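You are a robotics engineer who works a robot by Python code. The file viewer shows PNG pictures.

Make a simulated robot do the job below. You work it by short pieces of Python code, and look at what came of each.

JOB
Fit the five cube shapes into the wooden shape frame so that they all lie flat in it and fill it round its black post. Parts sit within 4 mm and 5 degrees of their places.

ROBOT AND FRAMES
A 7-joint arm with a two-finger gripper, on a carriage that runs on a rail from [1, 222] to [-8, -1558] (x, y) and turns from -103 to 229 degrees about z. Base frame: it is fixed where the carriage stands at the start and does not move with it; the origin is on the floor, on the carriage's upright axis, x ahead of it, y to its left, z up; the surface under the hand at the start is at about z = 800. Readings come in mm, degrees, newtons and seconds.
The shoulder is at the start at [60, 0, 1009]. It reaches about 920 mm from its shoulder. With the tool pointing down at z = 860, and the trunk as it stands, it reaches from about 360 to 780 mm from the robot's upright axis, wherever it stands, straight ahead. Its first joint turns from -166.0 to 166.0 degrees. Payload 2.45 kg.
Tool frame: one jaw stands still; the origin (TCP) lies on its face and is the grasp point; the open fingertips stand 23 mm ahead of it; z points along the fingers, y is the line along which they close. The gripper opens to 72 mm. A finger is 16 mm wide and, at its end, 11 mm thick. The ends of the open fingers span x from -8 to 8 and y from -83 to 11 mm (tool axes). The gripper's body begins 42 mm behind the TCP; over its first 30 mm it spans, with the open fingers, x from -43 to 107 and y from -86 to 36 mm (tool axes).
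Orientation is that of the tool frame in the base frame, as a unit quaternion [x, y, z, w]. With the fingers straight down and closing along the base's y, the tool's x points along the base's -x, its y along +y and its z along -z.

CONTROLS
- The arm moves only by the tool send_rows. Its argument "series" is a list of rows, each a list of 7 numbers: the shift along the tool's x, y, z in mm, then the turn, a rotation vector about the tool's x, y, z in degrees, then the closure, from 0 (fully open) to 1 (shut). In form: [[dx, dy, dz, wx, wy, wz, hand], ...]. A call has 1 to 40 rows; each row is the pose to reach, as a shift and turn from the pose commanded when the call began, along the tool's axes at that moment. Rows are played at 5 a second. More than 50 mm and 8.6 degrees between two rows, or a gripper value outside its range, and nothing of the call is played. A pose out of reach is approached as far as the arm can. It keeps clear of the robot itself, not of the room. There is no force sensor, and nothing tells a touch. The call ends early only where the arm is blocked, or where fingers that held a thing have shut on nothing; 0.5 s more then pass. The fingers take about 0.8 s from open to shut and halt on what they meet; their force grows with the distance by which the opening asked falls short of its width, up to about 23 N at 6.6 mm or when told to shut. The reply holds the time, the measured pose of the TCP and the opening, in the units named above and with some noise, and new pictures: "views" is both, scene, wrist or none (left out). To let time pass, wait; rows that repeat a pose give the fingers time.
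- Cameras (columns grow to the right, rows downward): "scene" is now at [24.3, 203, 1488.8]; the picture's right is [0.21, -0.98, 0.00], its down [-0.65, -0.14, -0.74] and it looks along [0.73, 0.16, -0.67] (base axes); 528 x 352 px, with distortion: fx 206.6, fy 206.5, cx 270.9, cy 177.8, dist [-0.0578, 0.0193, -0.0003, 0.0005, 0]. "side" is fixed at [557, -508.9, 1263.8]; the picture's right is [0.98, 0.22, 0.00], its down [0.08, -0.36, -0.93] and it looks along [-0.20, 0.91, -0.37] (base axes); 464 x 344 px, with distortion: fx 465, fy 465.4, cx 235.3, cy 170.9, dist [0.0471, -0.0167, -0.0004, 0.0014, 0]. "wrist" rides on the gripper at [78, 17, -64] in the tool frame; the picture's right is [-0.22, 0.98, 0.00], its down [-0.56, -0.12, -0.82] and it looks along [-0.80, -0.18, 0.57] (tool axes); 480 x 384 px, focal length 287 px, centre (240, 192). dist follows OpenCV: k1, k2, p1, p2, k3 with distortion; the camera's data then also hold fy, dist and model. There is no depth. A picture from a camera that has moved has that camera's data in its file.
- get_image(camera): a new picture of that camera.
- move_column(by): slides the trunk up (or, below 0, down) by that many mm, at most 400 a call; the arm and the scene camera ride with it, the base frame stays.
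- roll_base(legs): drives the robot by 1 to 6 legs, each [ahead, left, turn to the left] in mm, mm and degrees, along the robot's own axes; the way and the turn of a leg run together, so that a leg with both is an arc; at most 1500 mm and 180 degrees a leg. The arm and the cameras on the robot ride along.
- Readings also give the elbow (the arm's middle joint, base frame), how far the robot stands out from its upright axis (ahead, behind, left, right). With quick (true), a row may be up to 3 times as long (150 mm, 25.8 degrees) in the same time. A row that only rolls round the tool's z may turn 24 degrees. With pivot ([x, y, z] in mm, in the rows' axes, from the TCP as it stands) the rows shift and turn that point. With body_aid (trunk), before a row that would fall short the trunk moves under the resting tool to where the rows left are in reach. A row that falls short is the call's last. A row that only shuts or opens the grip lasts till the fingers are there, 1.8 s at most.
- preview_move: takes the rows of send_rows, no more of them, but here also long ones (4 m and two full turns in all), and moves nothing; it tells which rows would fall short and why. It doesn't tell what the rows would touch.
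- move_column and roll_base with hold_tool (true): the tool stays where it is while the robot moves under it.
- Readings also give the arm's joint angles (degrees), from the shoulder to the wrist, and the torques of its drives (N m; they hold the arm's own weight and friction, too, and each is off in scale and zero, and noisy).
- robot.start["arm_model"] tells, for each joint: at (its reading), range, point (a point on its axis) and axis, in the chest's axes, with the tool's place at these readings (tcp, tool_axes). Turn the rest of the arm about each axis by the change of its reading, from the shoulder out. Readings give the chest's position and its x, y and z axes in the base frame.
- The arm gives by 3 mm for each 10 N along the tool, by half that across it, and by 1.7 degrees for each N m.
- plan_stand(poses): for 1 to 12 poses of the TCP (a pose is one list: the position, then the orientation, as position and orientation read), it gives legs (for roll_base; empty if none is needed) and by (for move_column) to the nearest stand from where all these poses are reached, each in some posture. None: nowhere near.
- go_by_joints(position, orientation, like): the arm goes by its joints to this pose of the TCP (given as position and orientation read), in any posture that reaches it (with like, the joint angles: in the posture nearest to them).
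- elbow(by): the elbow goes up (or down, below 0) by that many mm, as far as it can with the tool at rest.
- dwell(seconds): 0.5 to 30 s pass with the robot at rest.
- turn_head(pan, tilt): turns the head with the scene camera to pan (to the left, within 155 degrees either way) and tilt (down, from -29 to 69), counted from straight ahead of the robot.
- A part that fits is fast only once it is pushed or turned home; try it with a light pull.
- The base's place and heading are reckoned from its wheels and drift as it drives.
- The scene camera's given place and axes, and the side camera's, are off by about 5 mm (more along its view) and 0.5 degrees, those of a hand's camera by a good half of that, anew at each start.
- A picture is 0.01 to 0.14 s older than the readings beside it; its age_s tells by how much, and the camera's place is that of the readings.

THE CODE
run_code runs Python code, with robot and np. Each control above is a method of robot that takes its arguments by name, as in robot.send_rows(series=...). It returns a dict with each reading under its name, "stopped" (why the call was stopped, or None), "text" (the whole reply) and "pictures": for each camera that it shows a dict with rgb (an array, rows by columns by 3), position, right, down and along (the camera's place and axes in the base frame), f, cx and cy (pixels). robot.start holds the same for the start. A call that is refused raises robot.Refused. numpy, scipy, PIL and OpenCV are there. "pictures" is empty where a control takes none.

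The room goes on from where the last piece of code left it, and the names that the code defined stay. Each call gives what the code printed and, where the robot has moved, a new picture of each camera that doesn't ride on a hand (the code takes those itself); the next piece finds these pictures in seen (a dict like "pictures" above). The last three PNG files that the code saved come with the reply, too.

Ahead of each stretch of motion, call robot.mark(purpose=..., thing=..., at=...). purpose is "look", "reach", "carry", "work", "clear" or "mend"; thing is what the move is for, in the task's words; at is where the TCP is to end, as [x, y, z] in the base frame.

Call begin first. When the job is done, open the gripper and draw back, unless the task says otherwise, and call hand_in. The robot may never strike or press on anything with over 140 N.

Request:
begin()

```text
The code runs in /workdir/runs/start0.
time_s: 0.0
position: [375.4, 24.3, 1115.5]
orientation: [-0.001, 1.0, 0.0, 0.0]
finger_gap: 72.0
joint angles: [12.4, -3.8, 15.9, 121.7, -19.1, 72.9, -17.3]
joint torques: [-0.35, -11.35, -0.13, -9.22, 0.1, -0.03, -0.08]
elbow: [71.8, 7.9, 1416.2]
trunk travel left (down, up): [-492.0, 98.0]
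robot x, y, heading: [-1.6, 4.2, -0.0]
stands out: [431.0, 228.0, 433.0, 1769.0]
chest position: [0.2, 0.5, 1008.0]
chest axes: [[1.0, 0.0, 0.0], [0.0, 1.0, 0.0], [0.0, 0.0, 1.0]]
head pan, tilt: [12.3, 42.0]
at 0 s; pictures: scene, side
```

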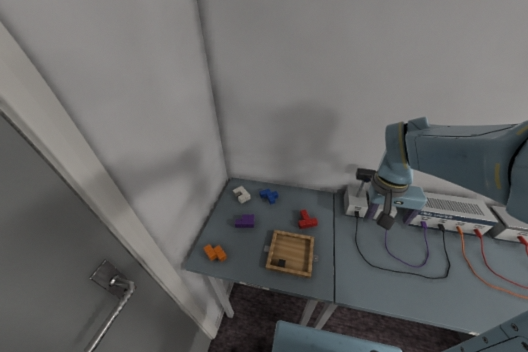

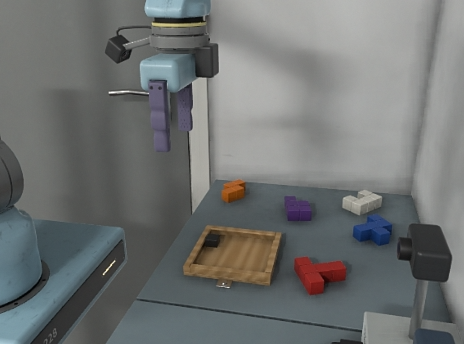

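```python
import cv2, json
from PIL import Image
s=robot.start
print({k:v for k,v in s.items() if k not in('pictures','text')})
P={}
for c in ['scene','side','wrist']:
    r=robot.get_image(camera=c)
    p=r['pictures'][c]; P[c]=p
    print(c,{k:v for k,v in p.items() if k!='rgb'})
def up(img,box,k,name):
    x0,y0,x1,y1=box
    Image.fromarray(img[y0:y1,x0:x1]).resize(((x1-x0)*k,(y1-y0)*k),Image.BICUBIC).save(name)
up(P['scene']['rgb'],(190,170,340,290),7,'a.png')
up(P['side']['rgb'],(170,165,410,305),5,'b.png')
up(P['wrist']['rgb'],(0,0,480,384),2,'c.png')
```

```text
{'stopped': None, 'time_s': 0.0, 'position': [375.4, 24.3, 1115.5], 'orientation': [-0.001, 1.0, 0.0, 0.0], 'finger_gap': 72.0, 'joint angles': [12.4, -3.8, 15.9, 121.7, -19.1, 72.9, -17.3], 'joint torques': [-0.35, -11.35, -0.13, -9.22, 0.1, -0.03, -0.08], 'elbow': [71.8, 7.9, 1416.2], 'trunk travel left (down, up)': [-492.0, 98.0], 'robot x, y, heading': [-1.6, 4.2, -0.0], 'stands out': [431.0, 228.0, 433.0, 1769.0], 'chest position': [0.2, 0.5, 1008.0], 'chest axes': [[1.0, 0.0, 0.0], [0.0, 1.0, 0.0], [0.0, 0.0, 1.0]], 'head pan, tilt': [12.3, 42.0], 'arm_model': {'at': [12.37, -3.81, 15.9, 121.73, -19.09, 72.91, -17.34], 'range': [[-164.0, 164.0], [-84.0, 118.0], [-147.0, 147.0], [2.0, 147.0], [-164.0, 164.0], [-164.0, 164.0], [-172.0, 172.0]], 'point': [[60.0, 0.0, -168.4], [60.0, 0.0, 0.0], [52.1, 1.7, 121.5], [71.8, 8.2, 407.4], [181.1, 14.6, 392.4], [375.4, 24.6, 288.7], [375.4, 24.6, 218.7]], 'axis': [[0.0, 0.0, -1.0], [0.2142, 0.9768, 0.0], [-0.0649, 0.0142, 0.9978], [-0.061, 0.998, -0.0182], [0.8812, 0.0453, -0.4705], [0.2581, 0.8267, -0.5], [0.0, 0.0002, -1.0]], 'slides': [False, False, False, False, False, False, False], 'tcp': [375.4, 24.6, 107.1], 'tool_axes': [[-1.0, 0.0001, 0.0], [0.0001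, 1.0, 0.0002], [0.0, 0.0002, -1.0]]}}
scene {'position': array([  24.3,  203. , 1488.8]), 'right': array([ 0.2134, -0.977 ,  0.    ]), 'down': array([-0.6539, -0.1428, -0.743 ]), 'along': array([ 0.7259,  0.1586, -0.6693]), 'f': 206.6, 'cx': 270.9, 'cy': 177.8, 'fy': 206.5, 'dist': array([-0.0578,  0.0193, -0.0003,  0.0005,  0.    ]), 'model': 'radial', 'age_s': 0.121}
side {'position': array([ 557. , -508.9, 1263.8]), 'right': array([0.9763, 0.2166, 0.    ]), 'down': array([ 0.0803, -0.3619, -0.9287]), 'along': array([-0.2012,  0.9067, -0.3707]), 'f': 465.0, 'cx': 235.3, 'cy': 170.9, 'fy': 465.4, 'dist': array([ 0.0471, -0.0167, -0.0004,  0.0014,  0.    ]), 'model': 'radial', 'age_s': 0.112}
wrist {'position': array([ 298.2,   42.1, 1180.7]), 'right': array([ 2.183e-01,  9.759e-01, -4.000e-04]), 'down': array([ 0.5596, -0.1248,  0.8192]), 'along': array([ 0.7995, -0.179 , -0.5734]), 'f': 287.0, 'cx': 240.0, 'cy': 192.0, 'age_s': 0.096}
at 0 s; pictures: a.png, b.png, c.png
```

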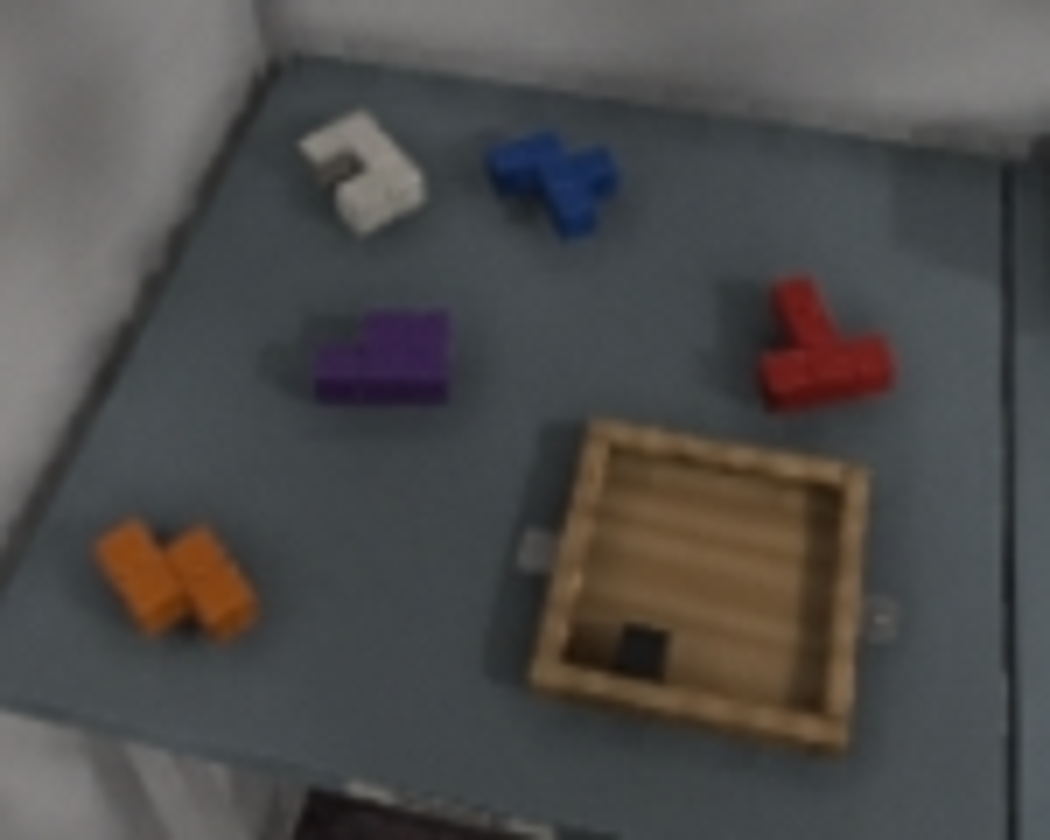

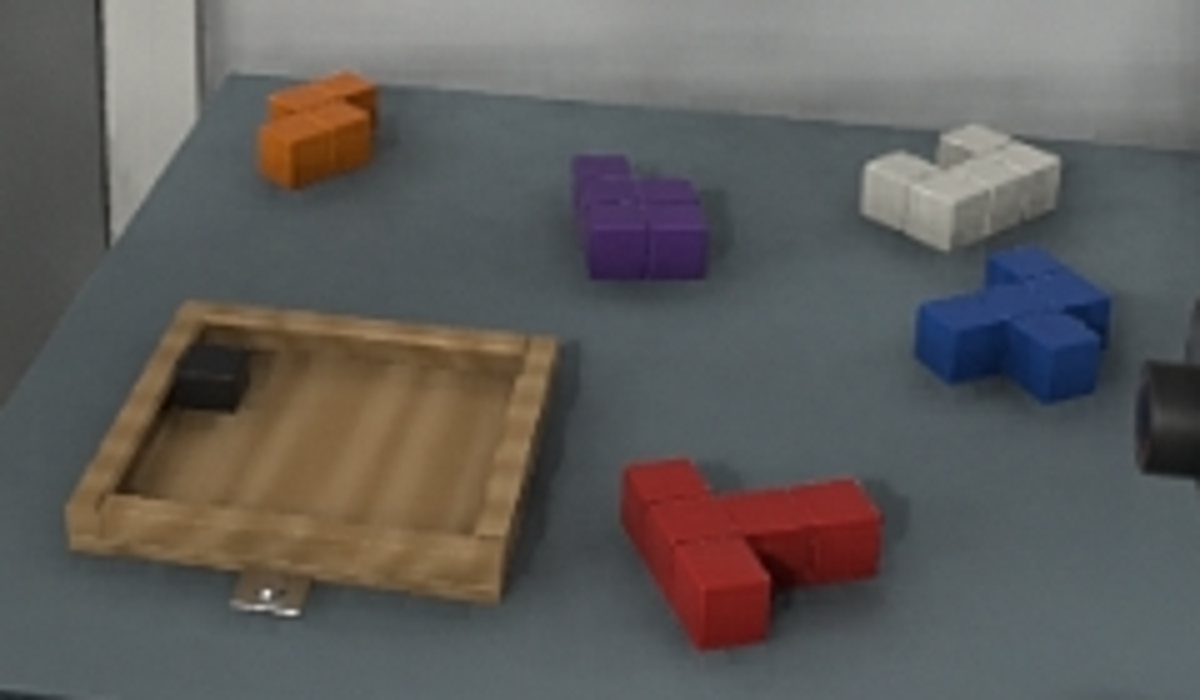

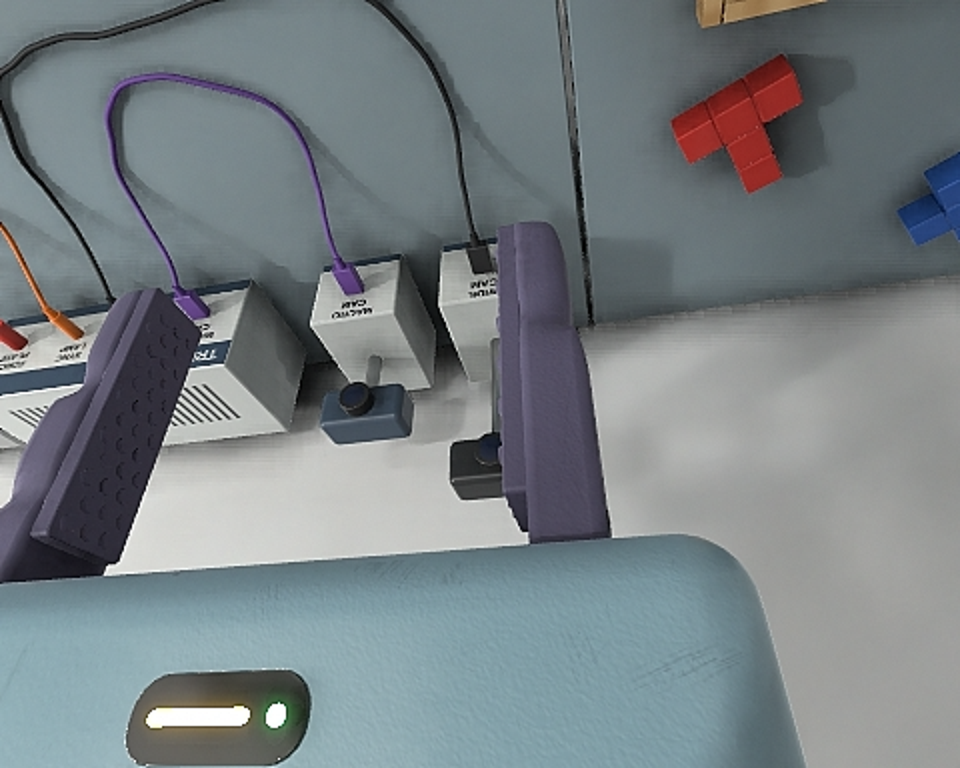

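```python
from scipy.spatial.transform import Rotation as Rot
from scipy.optimize import least_squares
def grab(c,n=8):
    ims=[];ps=[]
    for i in range(n):
        p=robot.get_image(camera=c)['pictures'][c]; ims.append(p['rgb'].astype(float)); ps.append(p)
    q=dict(ps[-1]); q['rgbf']=np.mean(ims,0); q['rgb']=np.clip(q['rgbf']+.5,0,255).astype(np.uint8)
    for k in ['position','right','down','along']: q[k]=np.mean([p[k] for p in ps],0)
    return q
def camR(p):
    M=np.array([p['right'],p['down'],p['along']],float)
    U,_,Vt=np.linalg.svd(M); return U@Vt
def proj(p,X):
    X=np.asarray(X,float); sh=X.shape[:-1]
    c=(X.reshape(-1,3)-p['position'])@camR(p).T
    x=c[:,0]/c[:,2];y=c[:,1]/c[:,2]
    if 'dist' in p:
        k1,k2,p1,p2,k3=p['dist']; r2=x*x+y*y; g=1+k1*r2+k2*r2**2+k3*r2**3
        x,y=x*g+2*p1*x*y+p2*(r2+2*x*x), y*g+p1*(r2+2*y*y)+2*p2*x*y
    return np.stack([x*p['f']+p['cx'],y*p.get('fy',p['f'])+p['cy']],-1).reshape(*sh,2)
def ray(p,uv):
    uv=np.asarray(uv,float).reshape(-1,2)
    K=np.array([[p['f'],0,p['cx']],[0,p.get('fy',p['f']),p['cy']],[0,0,1]])
    n=cv2.undistortPoints(uv.reshape(-1,1,2),K,np.array(p.get('dist',np.zeros(5)),float)).reshape(-1,2)
    d=np.c_[n,np.ones(len(n))]@camR(p); return d/np.linalg.norm(d,axis=1,keepdims=True)
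def onz(p,uv,z):
    d=ray(p,uv); t=(z-p['position'][2])/d[:,2]; return p['position']+d*t[:,None]
def tri(obs):
    A=np.zeros((3,3));b=np.zeros(3)
    for p,uv in obs:
        d=ray(p,uv)[0]; M=np.eye(3)-np.outer(d,d); A+=M;b+=M@p['position']
    X=np.linalg.solve(A,b); return X.round(1),[ (proj(p,X)-uv).round(1) for p,uv in obs]
def rect(p,z,x0,x1,y0,y1,k=2,grid=50):
    # top view: up=+x, left=+y
    xs=x1-(np.arange(int((x1-x0)*k))+.5)/k; ys=y1-(np.arange(int((y1-y0)*k))+.5)/k
    X,Y=np.meshgrid(xs,ys,indexing='ij')
    uv=proj(p,np.stack([X,Y,np.full_like(X,z)],-1)).astype(np.float32)
    im=cv2.remap(p['rgb'],uv[...,0],uv[...,1],cv2.INTER_CUBIC)
    if grid:
        for x in range(int(np.ceil(x0/grid)*grid),int(x1),grid):
            for y in range(int(np.ceil(y0/grid)*grid),int(y1),grid):
                cv2.drawMarker(im,(int((y1-y)*k),int((x1-x)*k)),(255,255,0),cv2.MARKER_CROSS,6)
            cv2.putText(im,str(x),(2,int((x1-x)*k)),0,.4,(255,255,0))
        for y in range(int(np.ceil(y0/grid)*grid),int(y1),grid): cv2.putText(im,str(y),(int((y1-y)*k),12),0,.4,(255,255,0))
    return im
P={c:grab(c,16) for c in ['scene','side','wrist']}
P0=P
Image.fromarray(rect(P['scene'],825,300,800,0,550)).save('a.png')
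Image.fromarray(rect(P['side'],825,300,800,0,550)).save('b.png')
Image.fromarray(rect(P['wrist'],825,300,800,0,550)).save('c.png')
sc=lambda u,v:(P['scene'],np.array([190+(u+.5)/7-.5,170+(v+.5)/7-.5]))
sd=lambda u,v:(P['side'],np.array([170+(u+.5)/5-.5,165+(v+.5)/5-.5]))
print(tri([sc(592,420),sd(558,338)]),tri([sc(872,467),sd(503,537)]),tri([sc(848,740),sd(68,508)]),tri([sc(530,680),sd(187,302)]),sep='\n')
```

```text
(array([470. , 288.1, 816.2]), [array([-0.1, -0.5]), array([-0.8,  0.6])])
(array([469.4, 137.8, 823.2]), [array([-0.3, -0.9]), array([-1.7,  1.1])])
(array([322.3, 136.9, 816.2]), [array([0., 0.]), array([ 0.1, -0. ])])
(array([320.9, 287.3, 815.4]), [array([-0.1, -0.4]), array([-0.6,  0.3])])
at 0 s; pictures: a.png, b.png, c.png
```

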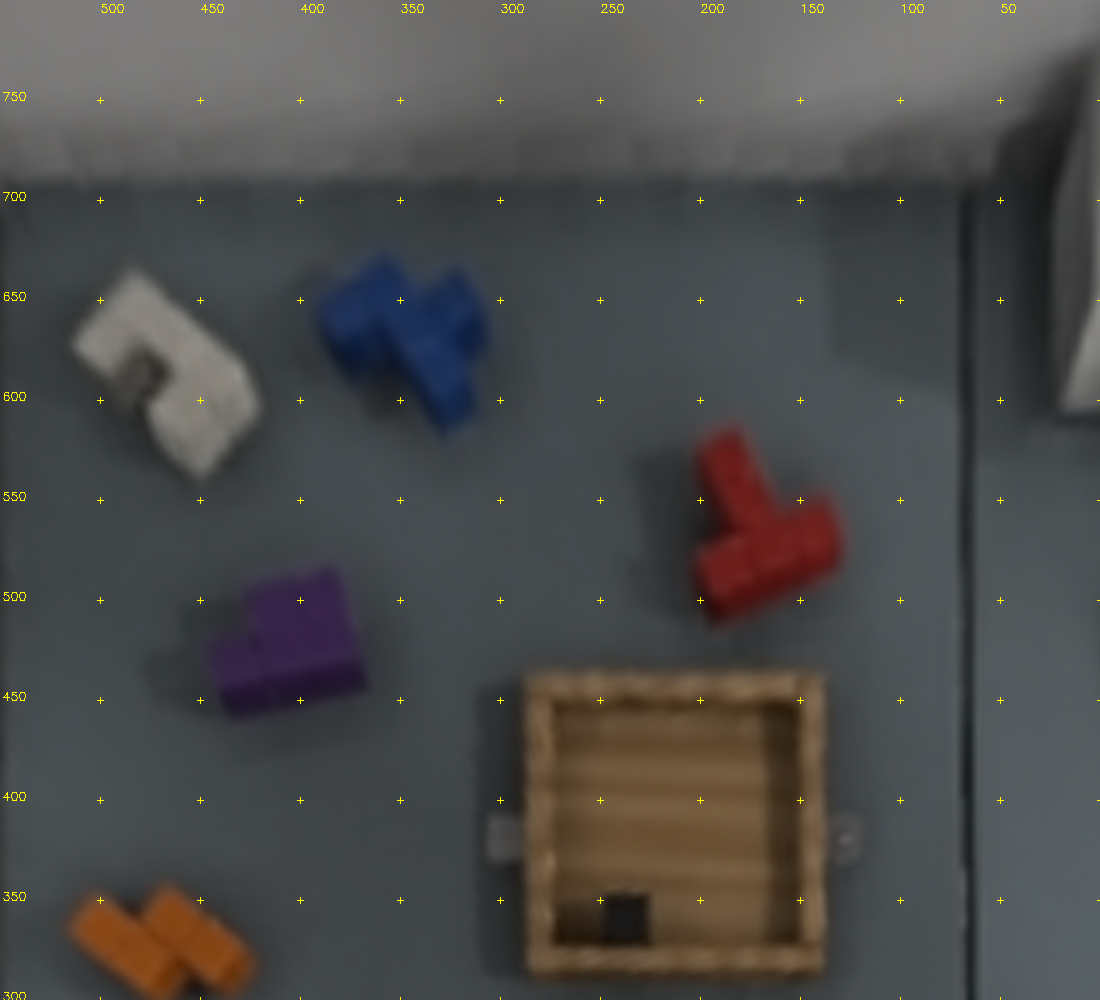

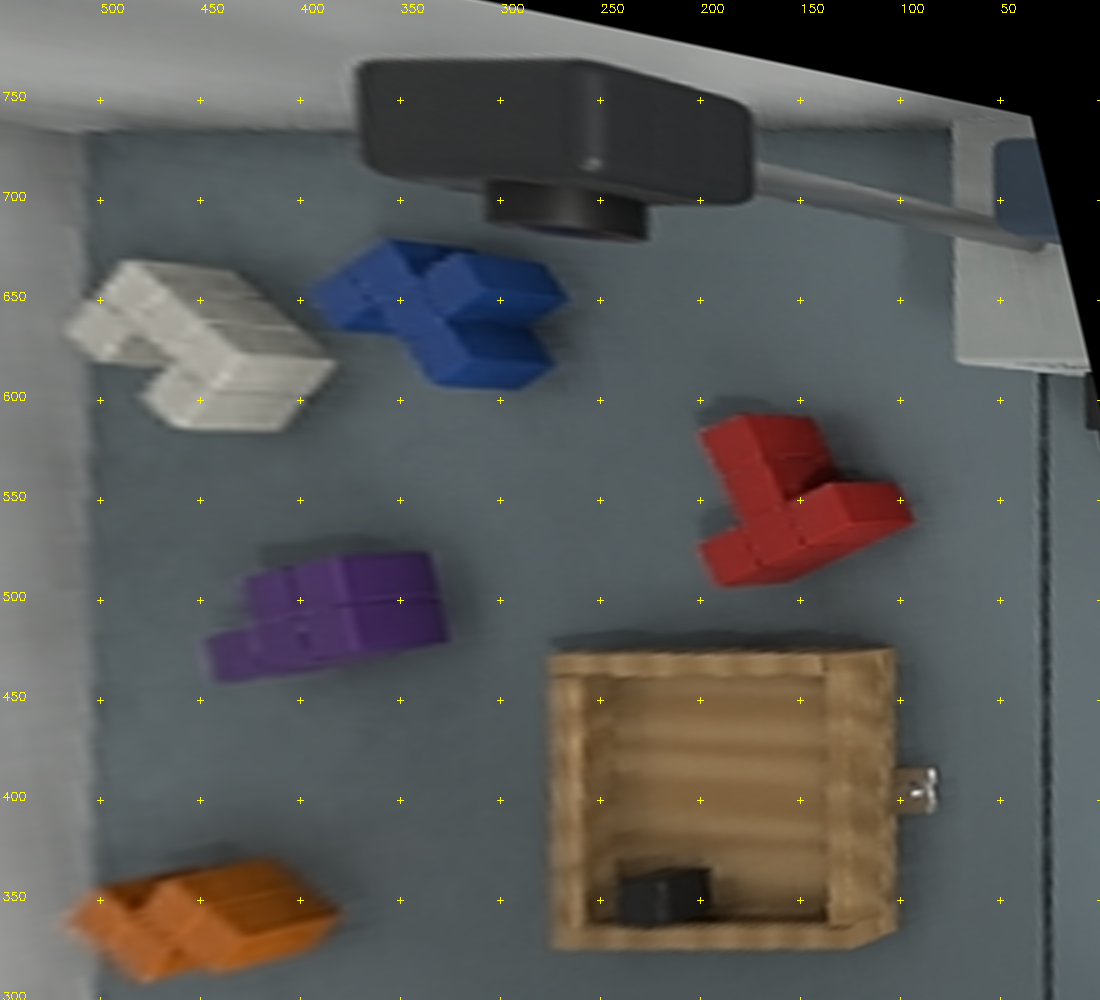

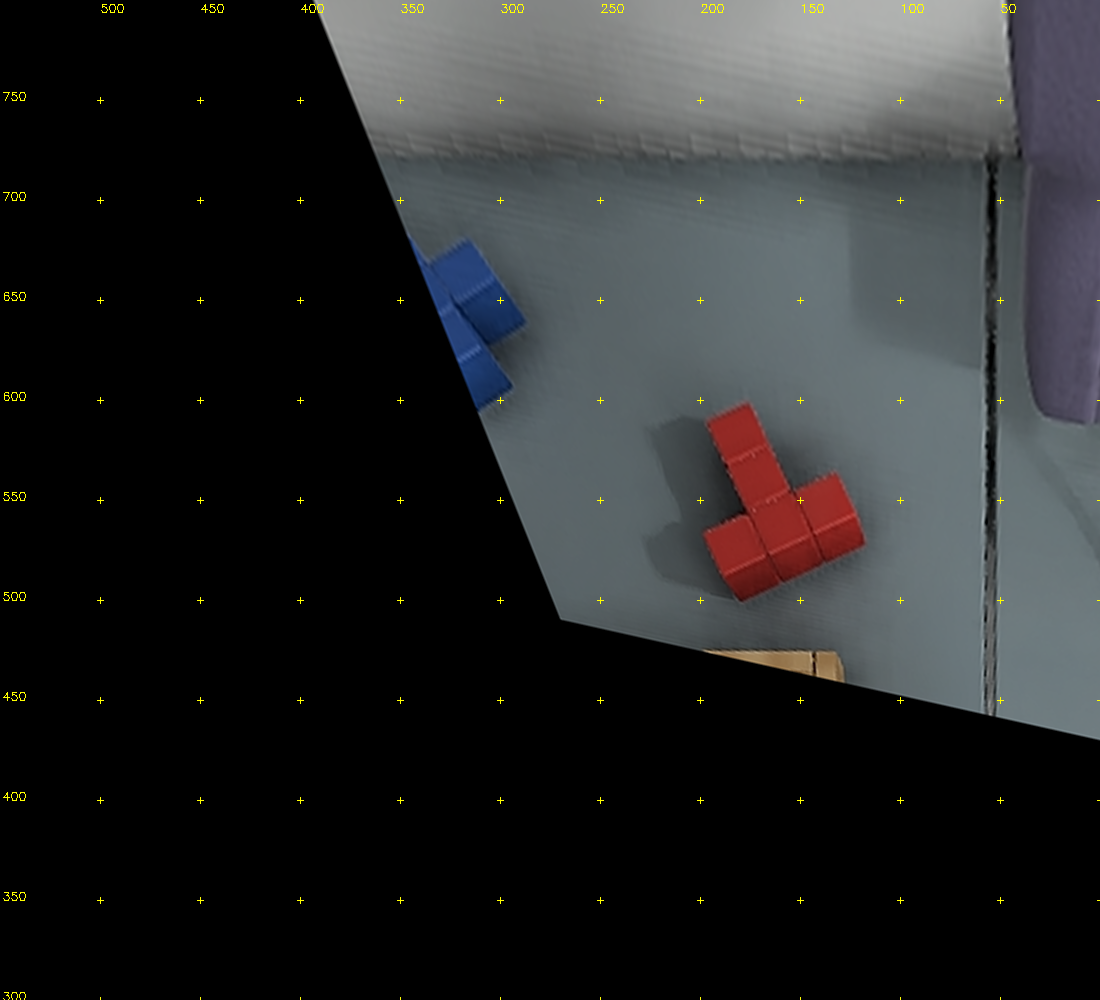

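```python
# cells (i along +x, j along +y)
def cells(rows):
    n=len(rows);m=len(rows[0])
    return [(n-1-r,m-1-c) for r in range(n) for c in range(m) if rows[r][c]=='X']
SH={'P':cells(['.XX','XXX']),'U':cells(['XXX','X.X']),'T':cells(['.X.','.X.','XXX']),'F':cells(['XX.','.XX','.X.']),'S':cells(['X.','XX','.X'])}
def rot(cs,k):
    for _ in range(k%4): cs=[(-j,i) for i,j in cs]
    return cs
def solve(flip):
    pl={}
    for n,cs in SH.items():
        L=[];seen_=set()
        for f in ([0,1] if flip else [0]):
            for k in range(4):
                c=rot([(i,-j) if f else (i,j) for i,j in cs],k)
                for a in range(-4,9):
                    for b in range(-4,9):
                        d=frozenset((i+a,j+b) for i,j in c)
                        if all(0<=i<5 and 0<=j<5 for i,j in d) and (0,3) not in d and d not in seen_:
                            seen_.add(d);L.append((d,f,k,a,b))
        pl[n]=L
    out=[]
    def rec(ns,used,acc):
        if not ns: out.append(dict(acc));return
        for p in pl[ns[0]]:
            if not p[0]&used: rec(ns[1:],used|p[0],acc+[(ns[0],p)])
    rec(list(SH),frozenset(),[]);return out
print(SH)
for so in solve(True):
    g=[['#']*5 for _ in range(5)]
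    for n,p in so.items():
        for i,j in p[0]: g[4-i][4-j]=n
    print('\n'.join(''.join(r) for r in g),{n:p[1:] for n,p in so.items()},'\n')
up(P['side']['rgb'],(90,0,240,165),6,'a.png')
up(P['side']['rgb'],(175,215,295,295),9,'b.png')
up(P['scene']['rgb'],(0,0,528,352),2,'c.png')
```

```text
{'P': [(1, 1), (1, 0), (0, 2), (0, 1), (0, 0)], 'U': [(1, 2), (1, 1), (1, 0), (0, 2), (0, 0)], 'T': [(2, 1), (1, 1), (0, 2), (0, 1), (0, 0)], 'F': [(2, 2), (2, 1), (1, 1), (1, 0), (0, 1)], 'S': [(2, 1), (1, 1), (1, 0), (0, 0)]}
SFFUU
SSFFU
TSFUU
TTTPP
T#PPP {'P': (0, 0, 0, 0), 'U': (0, 3, 2, 1), 'T': (0, 3, 0, 4), 'F': (0, 0, 2, 1), 'S': (0, 0, 2, 3)}
at 0 s; pictures: a.png, b.png, c.png
```

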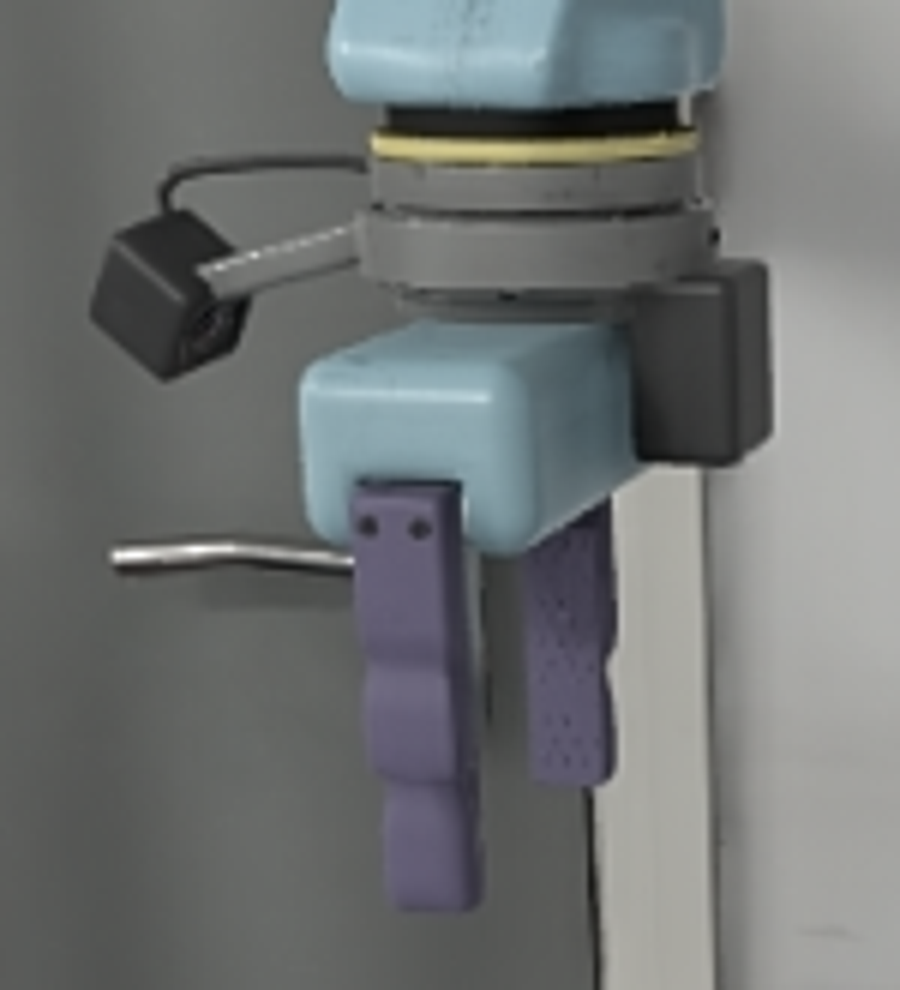

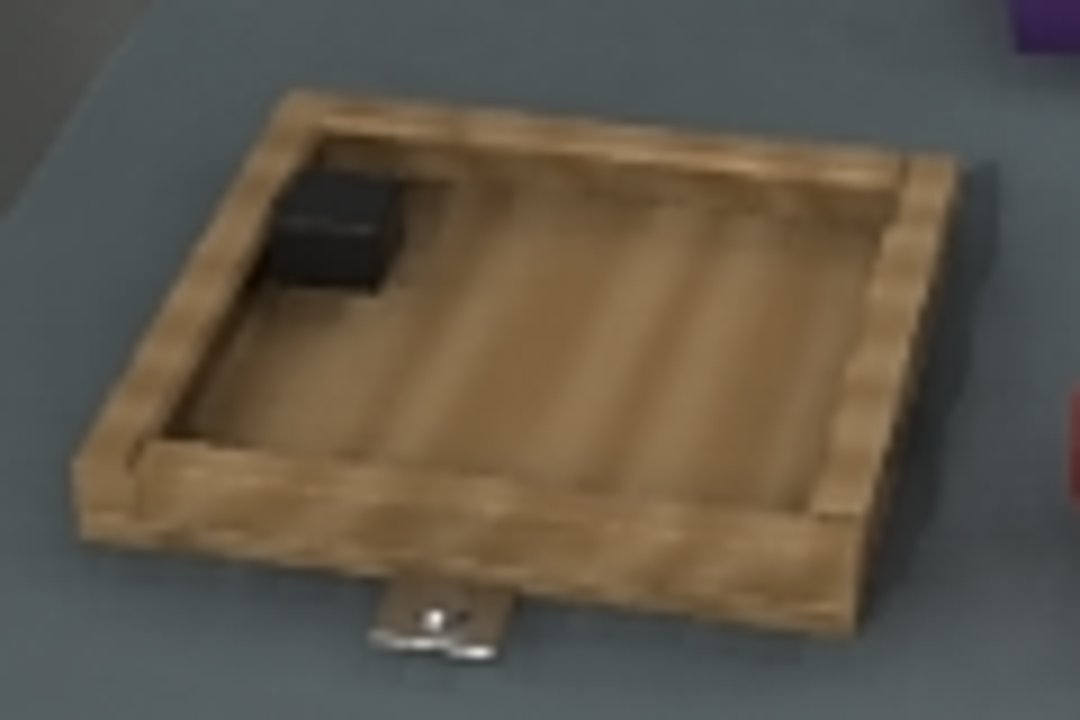

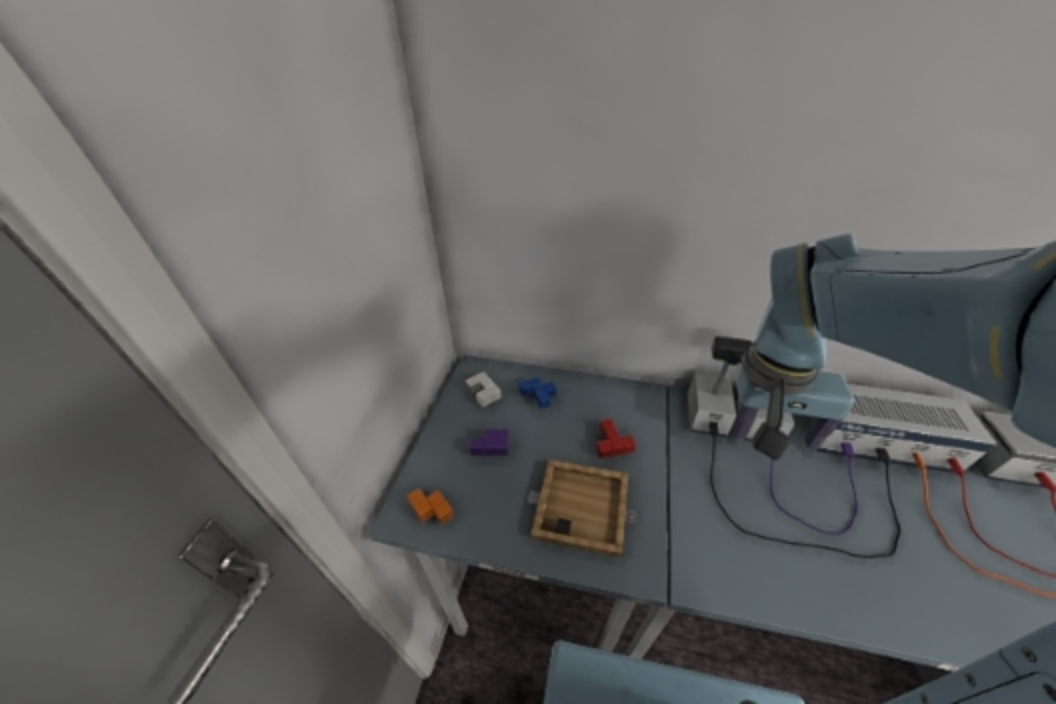

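```python
up(P['wrist']['rgb'],(325,0,425,105),10,'a.png')
Image.fromarray(rect(P['side'],800,230,800,0,640,k=1.7)).save('b.png')
Image.fromarray(rect(P['scene'],800,230,800,0,640,k=1.7)).save('c.png')
ps=[robot.get_image(camera='wrist') for i in range(6)]
for r in ps: print({k:v for k,v in r.items() if k not in('pictures','text')}, r['pictures']['wrist']['position'],r['pictures']['wrist']['along'])
```

```text
{'stopped': None, 'taken': ''} [ 298.2   42.1 1180.7] [ 0.7995 -0.179  -0.5734]
{'stopped': None, 'taken': ''} [ 298.2   42.1 1180.7] [ 0.7995 -0.179  -0.5734]
{'stopped': None, 'taken': ''} [ 298.2   42.1 1180.7] [ 0.7995 -0.179  -0.5734]
{'stopped': None, 'taken': ''} [ 298.2   42.1 1180.7] [ 0.7995 -0.179  -0.5734]
{'stopped': None, 'taken': ''} [ 298.2   42.1 1180.7] [ 0.7995 -0.179  -0.5734]
{'stopped': None, 'taken': ''} [ 298.2   42.1 1180.7] [ 0.7995 -0.179  -0.5734]
at 0 s; pictures: a.png, b.png, c.png
```

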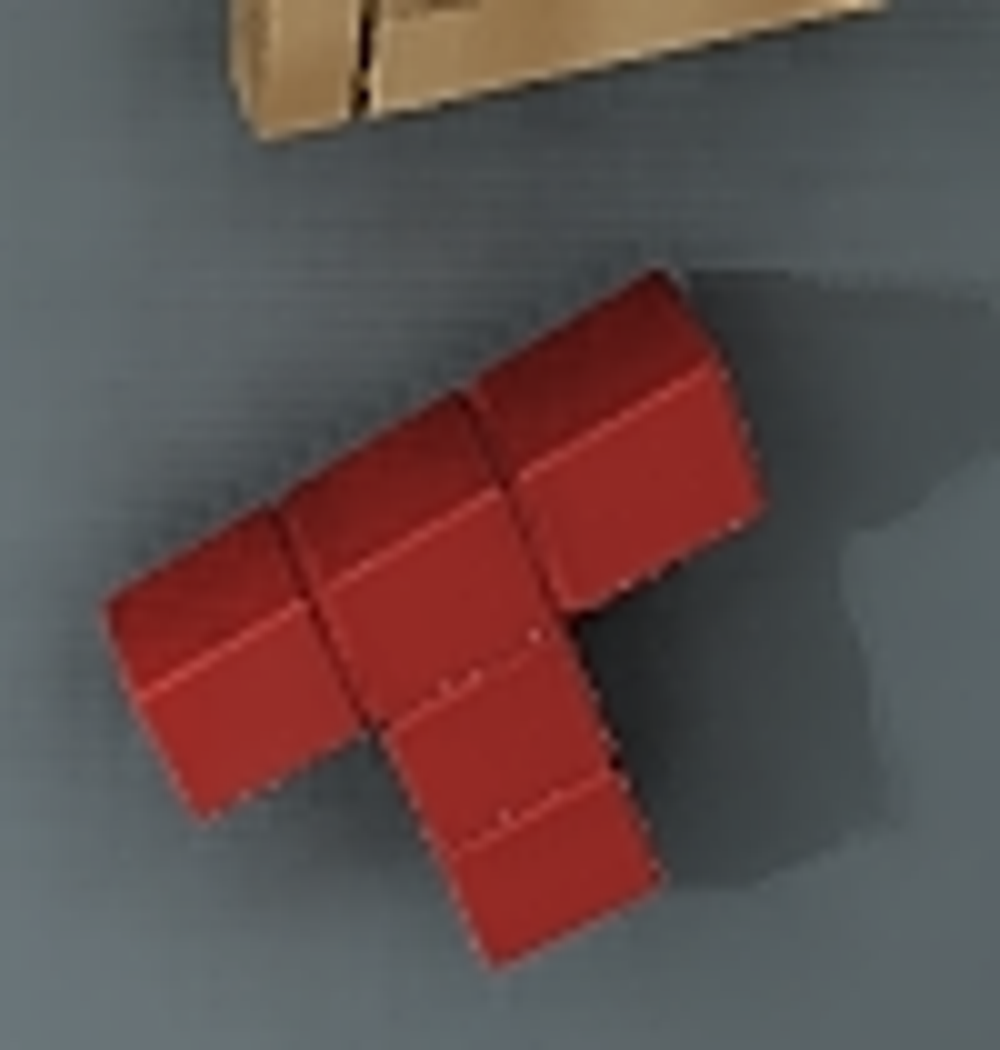

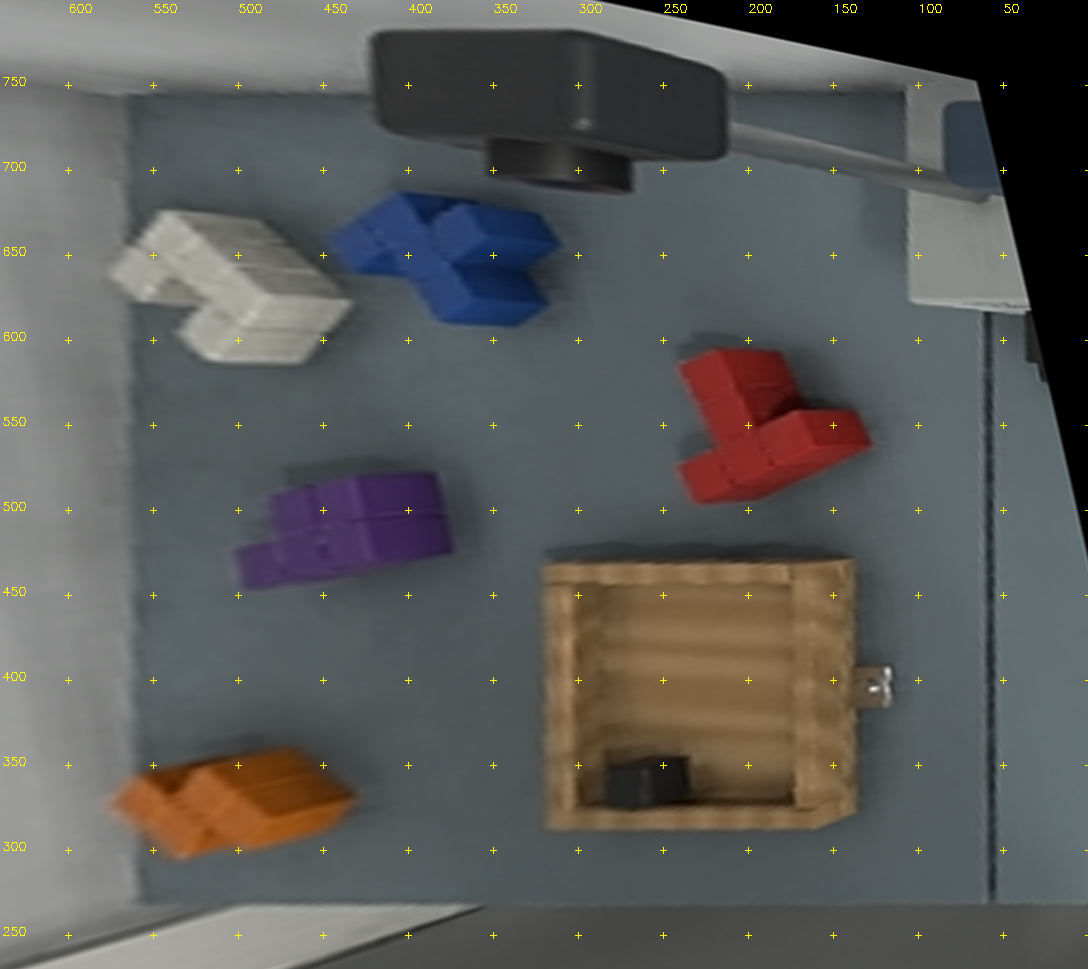

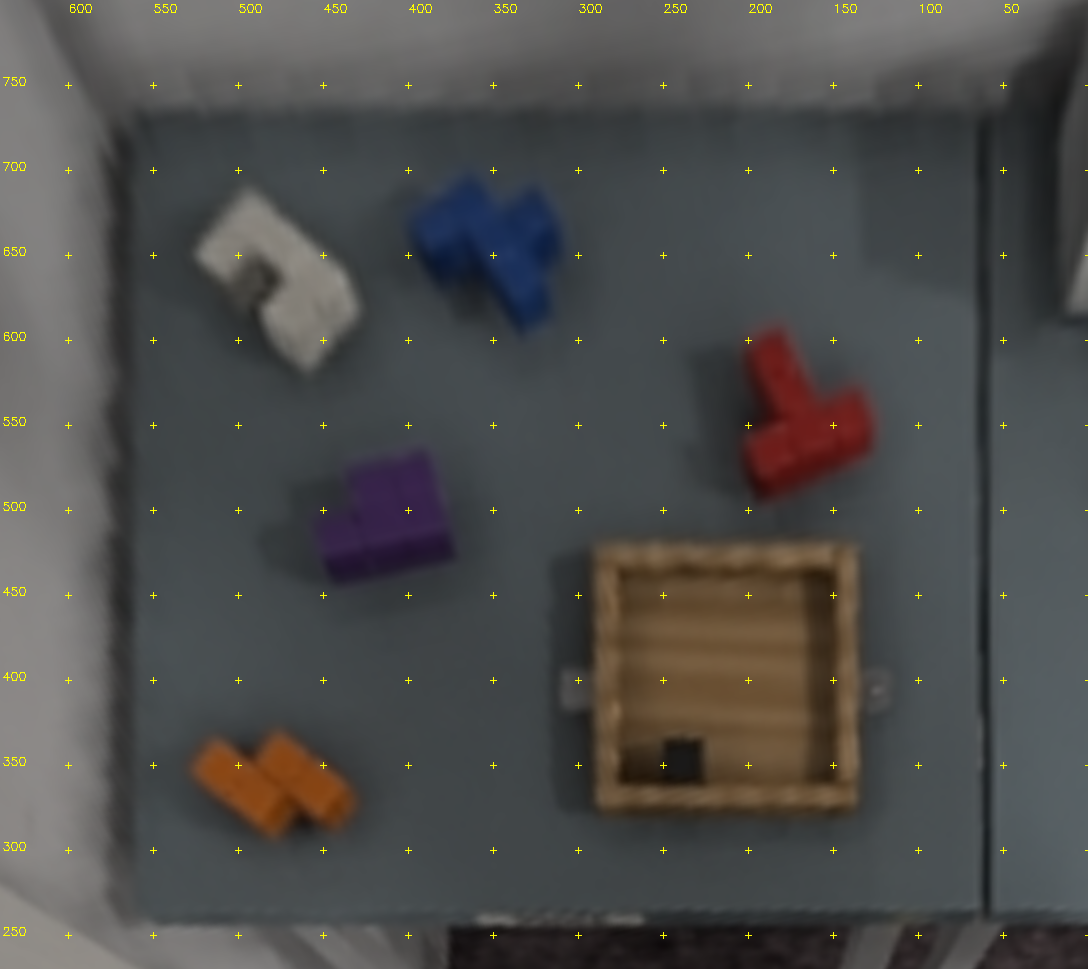

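```python
from scipy.ndimage import map_coordinates
def outline(cs):
    S=set(cs);E={}
    for i,j in cs:
        if (i,j-1) not in S:E[(i,j)]=(i+1,j)
        if (i+1,j) not in S:E[(i+1,j)]=(i+1,j+1)
        if (i,j+1) not in S:E[(i+1,j+1)]=(i,j+1)
        if (i-1,j) not in S:E[(i,j+1)]=(i,j)
    p0=next(iter(E));L=[p0]
    while E[L[-1]]!=p0:L.append(E[L[-1]])
    L=np.array(L,float);V=[];N=[]
    for k in range(len(L)):
        d0=L[k]-L[k-1];d1=L[(k+1)%len(L)]-L[k]
        if abs(d0@d1)<.5: V.append(L[k]-.5);N.append(np.array([-d0[1],d0[0]])+np.array([-d1[1],d1[0]]))
    return np.array(V),np.array(N)
# shapes in their goal orientation (frame cells)
GO={'S':[(4,4),(3,4),(3,3),(2,3)],'F':[(4,3),(4,2),(3,2),(3,1),(2,2)],'U':[(4,1),(4,0),(3,0),(2,0),(2,1)],'T':[(2,4),(1,4),(0,4),(1,3),(1,2)],'P':[(1,1),(1,0),(0,2),(0,1),(0,0)]}
CEN={n:np.mean(c,0) for n,c in GO.items()}
OUT={n:outline(c) for n,c in GO.items()}
def T_(R,t):
    M=np.eye(4);M[:3,:3]=R;M[:3,3]=t;return M
def Rz(a): return Rot.from_euler('z',a,degrees=True).as_matrix()
def Rv(v): return Rot.from_rotvec(np.radians(v)).as_matrix()
def ap(M,X): return np.asarray(X,float)@M[:3,:3].T+M[:3,3]
inv=np.linalg.inv
def prism(poly,z0,z1,top=True,bot=True,vert=True):
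    E=[];n=len(poly)
    for k in range(n):
        a=poly[k];b=poly[(k+1)%n]
        if top:E.append([[*a,z1],[*b,z1]])
        if bot:E.append([[*a,z0],[*b,z0]])
        if vert:E.append([[*a,z0],[*a,z1]])
    return E
SQ=np.array([[-1,-1],[1,-1],[1,1],[-1,1]],float)
def geom(kind,V):
    if kind=='frame':
        wi,wo,zf,zt=V['fdim'];px,py,pw,pz=V['post']
        E=prism(SQ*wo,0,zt)+prism(SQ*wi,zf,zt)+prism(SQ*pw+[px,py],zf,pz)
        B=[([-wo,-wo,0],[wo,wo,zf]),([-wo,-wo,0],[-wi,wo,zt]),([wi,-wo,0],[wo,wo,zt]),([-wo,-wo,0],[wo,-wi,zt]),([-wo,wi,0],[wo,wo,zt]),([px-pw,py-pw,0],[px+pw,py+pw,pz])]
    else:
        a,g,h=V['cube'];v,nn=OUT[kind]
        E=prism((v-CEN[kind])*a+nn*g,0,h)
        B=[];cs=GO[kind];w=a/2-g
        for c in cs:
            p=(np.array(c)-CEN[kind])*a
            B.append(([p[0]-w,p[1]-w,0],[p[0]+w+(a if (c[0]+1,c[1]) in cs else 0),p[1]+w,h]))
            if (c[0],c[1]+1) in cs:B.append(([p[0]-w,p[1]-w,0],[p[0]+w,p[1]+w+a,h]))
    return np.array(E,float),np.array(B,float)
def toolT(vw,V):
    d=V.get('n_'+vw['id'],np.zeros(6))
    return vw['tool']@T_(Rv(d[3:]),d[:3])
def objT(o,V,vw):
    # names: frame, X0 on table, Xf in frame, Xh held
    v=V[o]
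    if o=='frame' or o[1]=='0': return T_(Rz(v[2]),[v[0],v[1],V['zt'][0]])
    if o[1]=='f':
        c=(CEN[o[0]]-2)*V['cube'][0]
        return objT('frame',V,vw)@T_(Rz(v[2]),[c[0]+v[0],c[1]+v[1],V['fdim'][2]])
    if o[1]=='h': return toolT(vw,V)@HOLD[o]@T_(Rv(v[3:]),v[:3])
HOLD={}
kind=lambda o:'frame' if o=='frame' else o[0]
def cam(vw,V):
    p=vw['p'];d=V['c_'+vw['cam']]
    C=T_(camR(p).T,p['position'])
    if vw['cam']=='wrist': C=toolT(vw,V)@vw['tc']
    C=C@T_(Rv(d[3:]),d[:3])
    q=dict(p);q.update(position=C[:3,3],right=C[:3,0],down=C[:3,1],along=C[:3,2]);return q
def hit(o,X,M,B,eps=.25):
    Mi=inv(M);o=ap(Mi,o);d=ap(Mi,X)-o;d[np.abs(d)<1e-9]=1e-9;H=np.zeros(len(X),bool)
    for lo,hi in B:
        t0=(lo+eps-o)/d;t1=(hi-eps-o)/d
        tn=np.minimum(t0,t1).max(1);tf=np.maximum(t0,t1).min(1)
        H|=(tn<tf)&(tn<1)&(tf>0)
    return H
def gripB(gap):
    return np.array([([-10,-1,-45],[10,15,25]),([-10,-gap-15,-45],[10,-gap+1,25]),([-22,-90,-72],[22,30,-40]),([-50,-50,-300],[50,50,-80])],float)
def samples(vw,V,step=4):
    q=cam(vw,V);Hh,W=q['rgb'].shape[:2];out=[]
    G={o:(geom(kind(o),V),objT(o,V,vw)) for o in vw['objs']}
    for o in vw['objs']:
        (E,B),M=G[o];Ew=ap(M,E);ei=[];ts=[]
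        for k,e in enumerate(Ew):
            if ((e-q['position'])@q['along']).min()<10: continue
            uv=proj(q,e);L=np.linalg.norm(uv[1]-uv[0]);Lm=np.linalg.norm(e[1]-e[0])
            m=max(2/max(L,1e-3),2.5/Lm)
            if m>.45 or L>3000: continue
            n=max(1,int(L*(1-2*m)/step));t=m+(1-2*m)*(np.arange(n)+.5)/n
            ei+=[k]*n;ts+=list(t)
        if not ei: continue
        ei=np.array(ei);ts=np.array(ts);D=Ew[ei,1]-Ew[ei,0];X=Ew[ei,0]+ts[:,None]*D
        uv=proj(q,X);tg=proj(q,X+D*.001)-uv;tg/=np.linalg.norm(tg,axis=1,keepdims=True)
        ok=(uv[:,0]>4)&(uv[:,0]<W-5)&(uv[:,1]>4)&(uv[:,1]<Hh-5)
        for o2 in G: ok&=~hit(q['position'],X,G[o2][1],G[o2][0][1])
        if 'tool' in vw: ok&=~hit(q['position'],X,toolT(vw,V),gripB(vw['gap']))
        if ok.any(): out.append(dict(o=o,ei=ei[ok],t=ts[ok],uv=uv[ok],tg=tg[ok],n=np.c_[-tg[ok,1],tg[ok,0]]))
    return out
def measure(vw,V,R=3,thr=5):
    im=vw['p']['rgbf'];S=samples(vw,V,3 if vw['cam']!='wrist' else 5);out=[]
    s=np.arange(-R-1,R+1.01,.25)
    for m in S:
        if m['o'] in vw.get('skip',()): continue
        pts=m['uv'][:,None,None,:]+s[None,:,None,None]*m['n'][:,None,None,:]+np.linspace(-1.5,1.5,5)[None,None,:,None]*m['tg'][:,None,None,:]
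        pr=np.stack([map_coordinates(im[...,c],[pts[...,1],pts[...,0]],order=1,mode='nearest').mean(2) for c in range(3)],-1)
        d=(pr[:,6:]-pr[:,:-6])/1.5;ss=s[3:-3]
        lum=d.mean(-1);ch=d-lum[...,None];g=np.sqrt(lum**2+2*(ch**2).sum(-1))
        k=np.argmax(g*np.exp(-.5*(ss/(R*.9))**2),1);ii=np.arange(len(k))
        for _ in range(4):
            k=np.clip(k,1,len(ss)-2);k=k+(g[ii,k+1]>g[ii,k])*1-((g[ii,k-1]>g[ii,k])&(g[ii,k+1]<=g[ii,k]))*1
        ok=(k>0)&(k<len(ss)-1);k=np.clip(k,1,len(ss)-2);ok&=g[ii,k]>thr
        w=np.clip(g-.6*g[ii,k][:,None],0,None)*(np.abs(ss[None]-ss[k][:,None])<=1.01);off=(w*ss).sum(1)/np.maximum(w.sum(1),1e-9)
        if ok.any(): out.append(dict(o=m['o'],ei=m['ei'][ok],t=m['t'][ok],n=m['n'][ok],uv=(m['uv']+off[:,None]*m['n'])[ok]))
    vw['m']=out
def resid(vw,V):
    q=cam(vw,V);r=[np.zeros(0)]
    for m in vw['m']:
        E=ap(objT(m['o'],V,vw),geom(kind(m['o']),V)[0]);X=E[m['ei'],0]+m['t'][:,None]*(E[m['ei'],1]-E[m['ei'],0])
        r.append(((proj(q,X)-m['uv'])*m['n']).sum(1))
    return np.concatenate(r)
PRI={}
def fit(views,V,free,Rs=(3,2,2),sig=.7,verbose=True):
    for R in Rs:
        for vw in views:
            if R: measure(vw,V,R)
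        idx={};n=0
        for k in free: idx[k]=n;n+=len(V[k])
        for it in range(3):
            A=np.eye(n)*1e-4;b=np.zeros(n)
            for vw in views:
                r=resid(vw,V);w=1/(1+(r/(.5 if R<3 else 1.))**2)/sig**2;J=np.zeros((len(r),n))
                os_={m['o'] for m in vw['m']}
                for k in free:
                    if k in os_ or k in('cube','zt','fdim','post','frame','c_'+vw['cam'],'n_'+vw['id']):
                        for i in range(len(V[k])):
                            V[k][i]+=.01;J[:,idx[k]+i]=(resid(vw,V)-r)/.01;V[k][i]-=.01
                A+=J.T@(J*w[:,None]);b-=J.T@(w*r)
            for k in free:
                if k in PRI:
                    mu,sg=PRI[k];sl=np.arange(idx[k],idx[k]+len(V[k]));A[sl,sl]+=1/np.array(sg,float)**2;b[sl]-=(V[k]-mu)/np.array(sg,float)**2
            dx=np.linalg.solve(A,b)
            for k in free: V[k]+=dx[idx[k]:idx[k]+len(V[k])]
    sd_=np.sqrt(np.diag(inv(A)))
    if verbose:
        for k in free: print(k,V[k].round(2),'+-',sd_[idx[k]:idx[k]+len(V[k])].round(2))
        print({vw['id']:(len(resid(vw,V)),round(float(np.median(np.abs(resid(vw,V)))),2)) for vw in views})
def show(vw,V,name,box=None,k=None,meas=True):
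    im=vw['p']['rgb'];Hh,W=im.shape[:2];x0,y0,x1,y1=box or (0,0,W,Hh);k=k or max(1,int(1450/(x1-x0)))
    o=cv2.resize(im[y0:y1,x0:x1],None,fx=k,fy=k,interpolation=cv2.INTER_CUBIC)
    f=lambda uv:(int(round((uv[0]-x0+.5)*k-.5)),int(round((uv[1]-y0+.5)*k-.5)))
    for m in samples(vw,V,2):
        for uv in m['uv']: cv2.circle(o,f(uv),1,(0,255,0),-1)
    if meas:
        for m in vw.get('m',[]):
            for uv in m['uv']: cv2.circle(o,f(uv),1,(255,0,255),-1)
    Image.fromarray(o).save(name)
A_=lambda *a:np.array(a,float)
V=dict(cube=A_(24,.2,24),zt=A_(800),frame=A_(396,212,0),fdim=A_(62,75,5,19),post=A_(-49,24.5,11.5,19),
 S0=A_(336,474,47),F0=A_(648,347,35),U0=A_(628,475,46),T0=A_(548,172,113),P0=A_(491,407,12),c_scene=np.zeros(6),c_side=np.zeros(6),c_wrist=np.zeros(6))
PRI.update(c_scene=(0,[4,4,7,.5,.5,.5]),c_side=(0,[4,4,7,.5,.5,.5]),c_wrist=(0,[2.5,2.5,4,.3,.3,.3]),zt=(800,[5]))
def poseT(r): return T_(Rot.from_quat(r['orientation']).as_matrix(),r['position'])
T0=poseT(robot.start)
pw=P0['wrist'];print(inv(T0)@T_(camR(pw).T,pw['position']))
TC=inv(T0)@T_(camR(pw).T,pw['position'])
OB=['frame','S0','F0','U0','T0','P0']
VW=[dict(id='sc0',cam='scene',p=P0['scene'],objs=OB),dict(id='sd0',cam='side',p=P0['side'],objs=OB),dict(id='w0',cam='wrist',p=pw,objs=OB,tool=T0,tc=TC,gap=72)]
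fit(VW,V,['c_scene','c_side','c_wrist'],Rs=(4,3),verbose=False)
fit(VW,V,['c_scene','c_side','c_wrist']+OB,Rs=(3,3),verbose=False)
fit(VW,V,list(V),Rs=(2,2,1.5))
show(VW[0],V,'a.png',(190,170,340,290),8);show(VW[1],V,'b.png',(170,165,410,305));show(VW[2],V,'c.png',(320,0,480,130),8)
```

```text
[[-2.20206424e-01 -5.59392270e-01 -7.99117901e-01  7.71642456e+01]
 [ 9.75453215e-01 -1.25949475e-01 -1.80631546e-01  1.79543642e+01]
 [ 3.95410762e-04 -8.19278352e-01  5.73395871e-01 -6.52000000e+01]
 [ 0.00000000e+00  0.00000000e+00  0.00000000e+00  1.00000000e+00]]
cube [25.04  0.41 22.8 ] +- [0.33 0.25 0.33]
zt [799.65] +- [3.48]
frame [4.0073e+02 2.1130e+02 3.0000e-02] +- [3.1  3.26 0.32]
fdim [63.53 75.38  4.31 15.91] +- [0.52 0.6  0.65 0.37]
post [-51.36  27.12  12.85  18.13] +- [0.94 1.29 0.63 1.01]
S0 [339.61 472.72  52.27] +- [3.8  4.89 1.32]
F0 [652.58 346.37  34.65] +- [4.4  4.41 0.9 ]
U0 [634.58 469.18  49.24] +- [4.66 5.19 1.29]
T0 [549.31 169.72 114.76] +- [3.46 3.27 0.47]
P0 [493.54 405.75  11.67] +- [3.88 4.53 1.19]
c_scene [ 0.01 -0.57  2.55  0.31  0.19  0.13] +- [3.46 3.29 4.54 0.23 0.29 0.26]
c_side [ 2.28  0.03  0.7  -0.12  0.14  0.21] +- [3.15 2.71 5.06 0.11 0.25 0.15]
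c_wrist [-0.61 -0.5  -2.63  0.08  0.01 -0.07] +- [2.22 2.19 3.01 0.25 0.27 0.23]
{'sc0': (203, 0.17), 'sd0': (375, 0.18), 'w0': (53, 0.1)}
at 0 s; pictures: a.png, b.png, c.png
```

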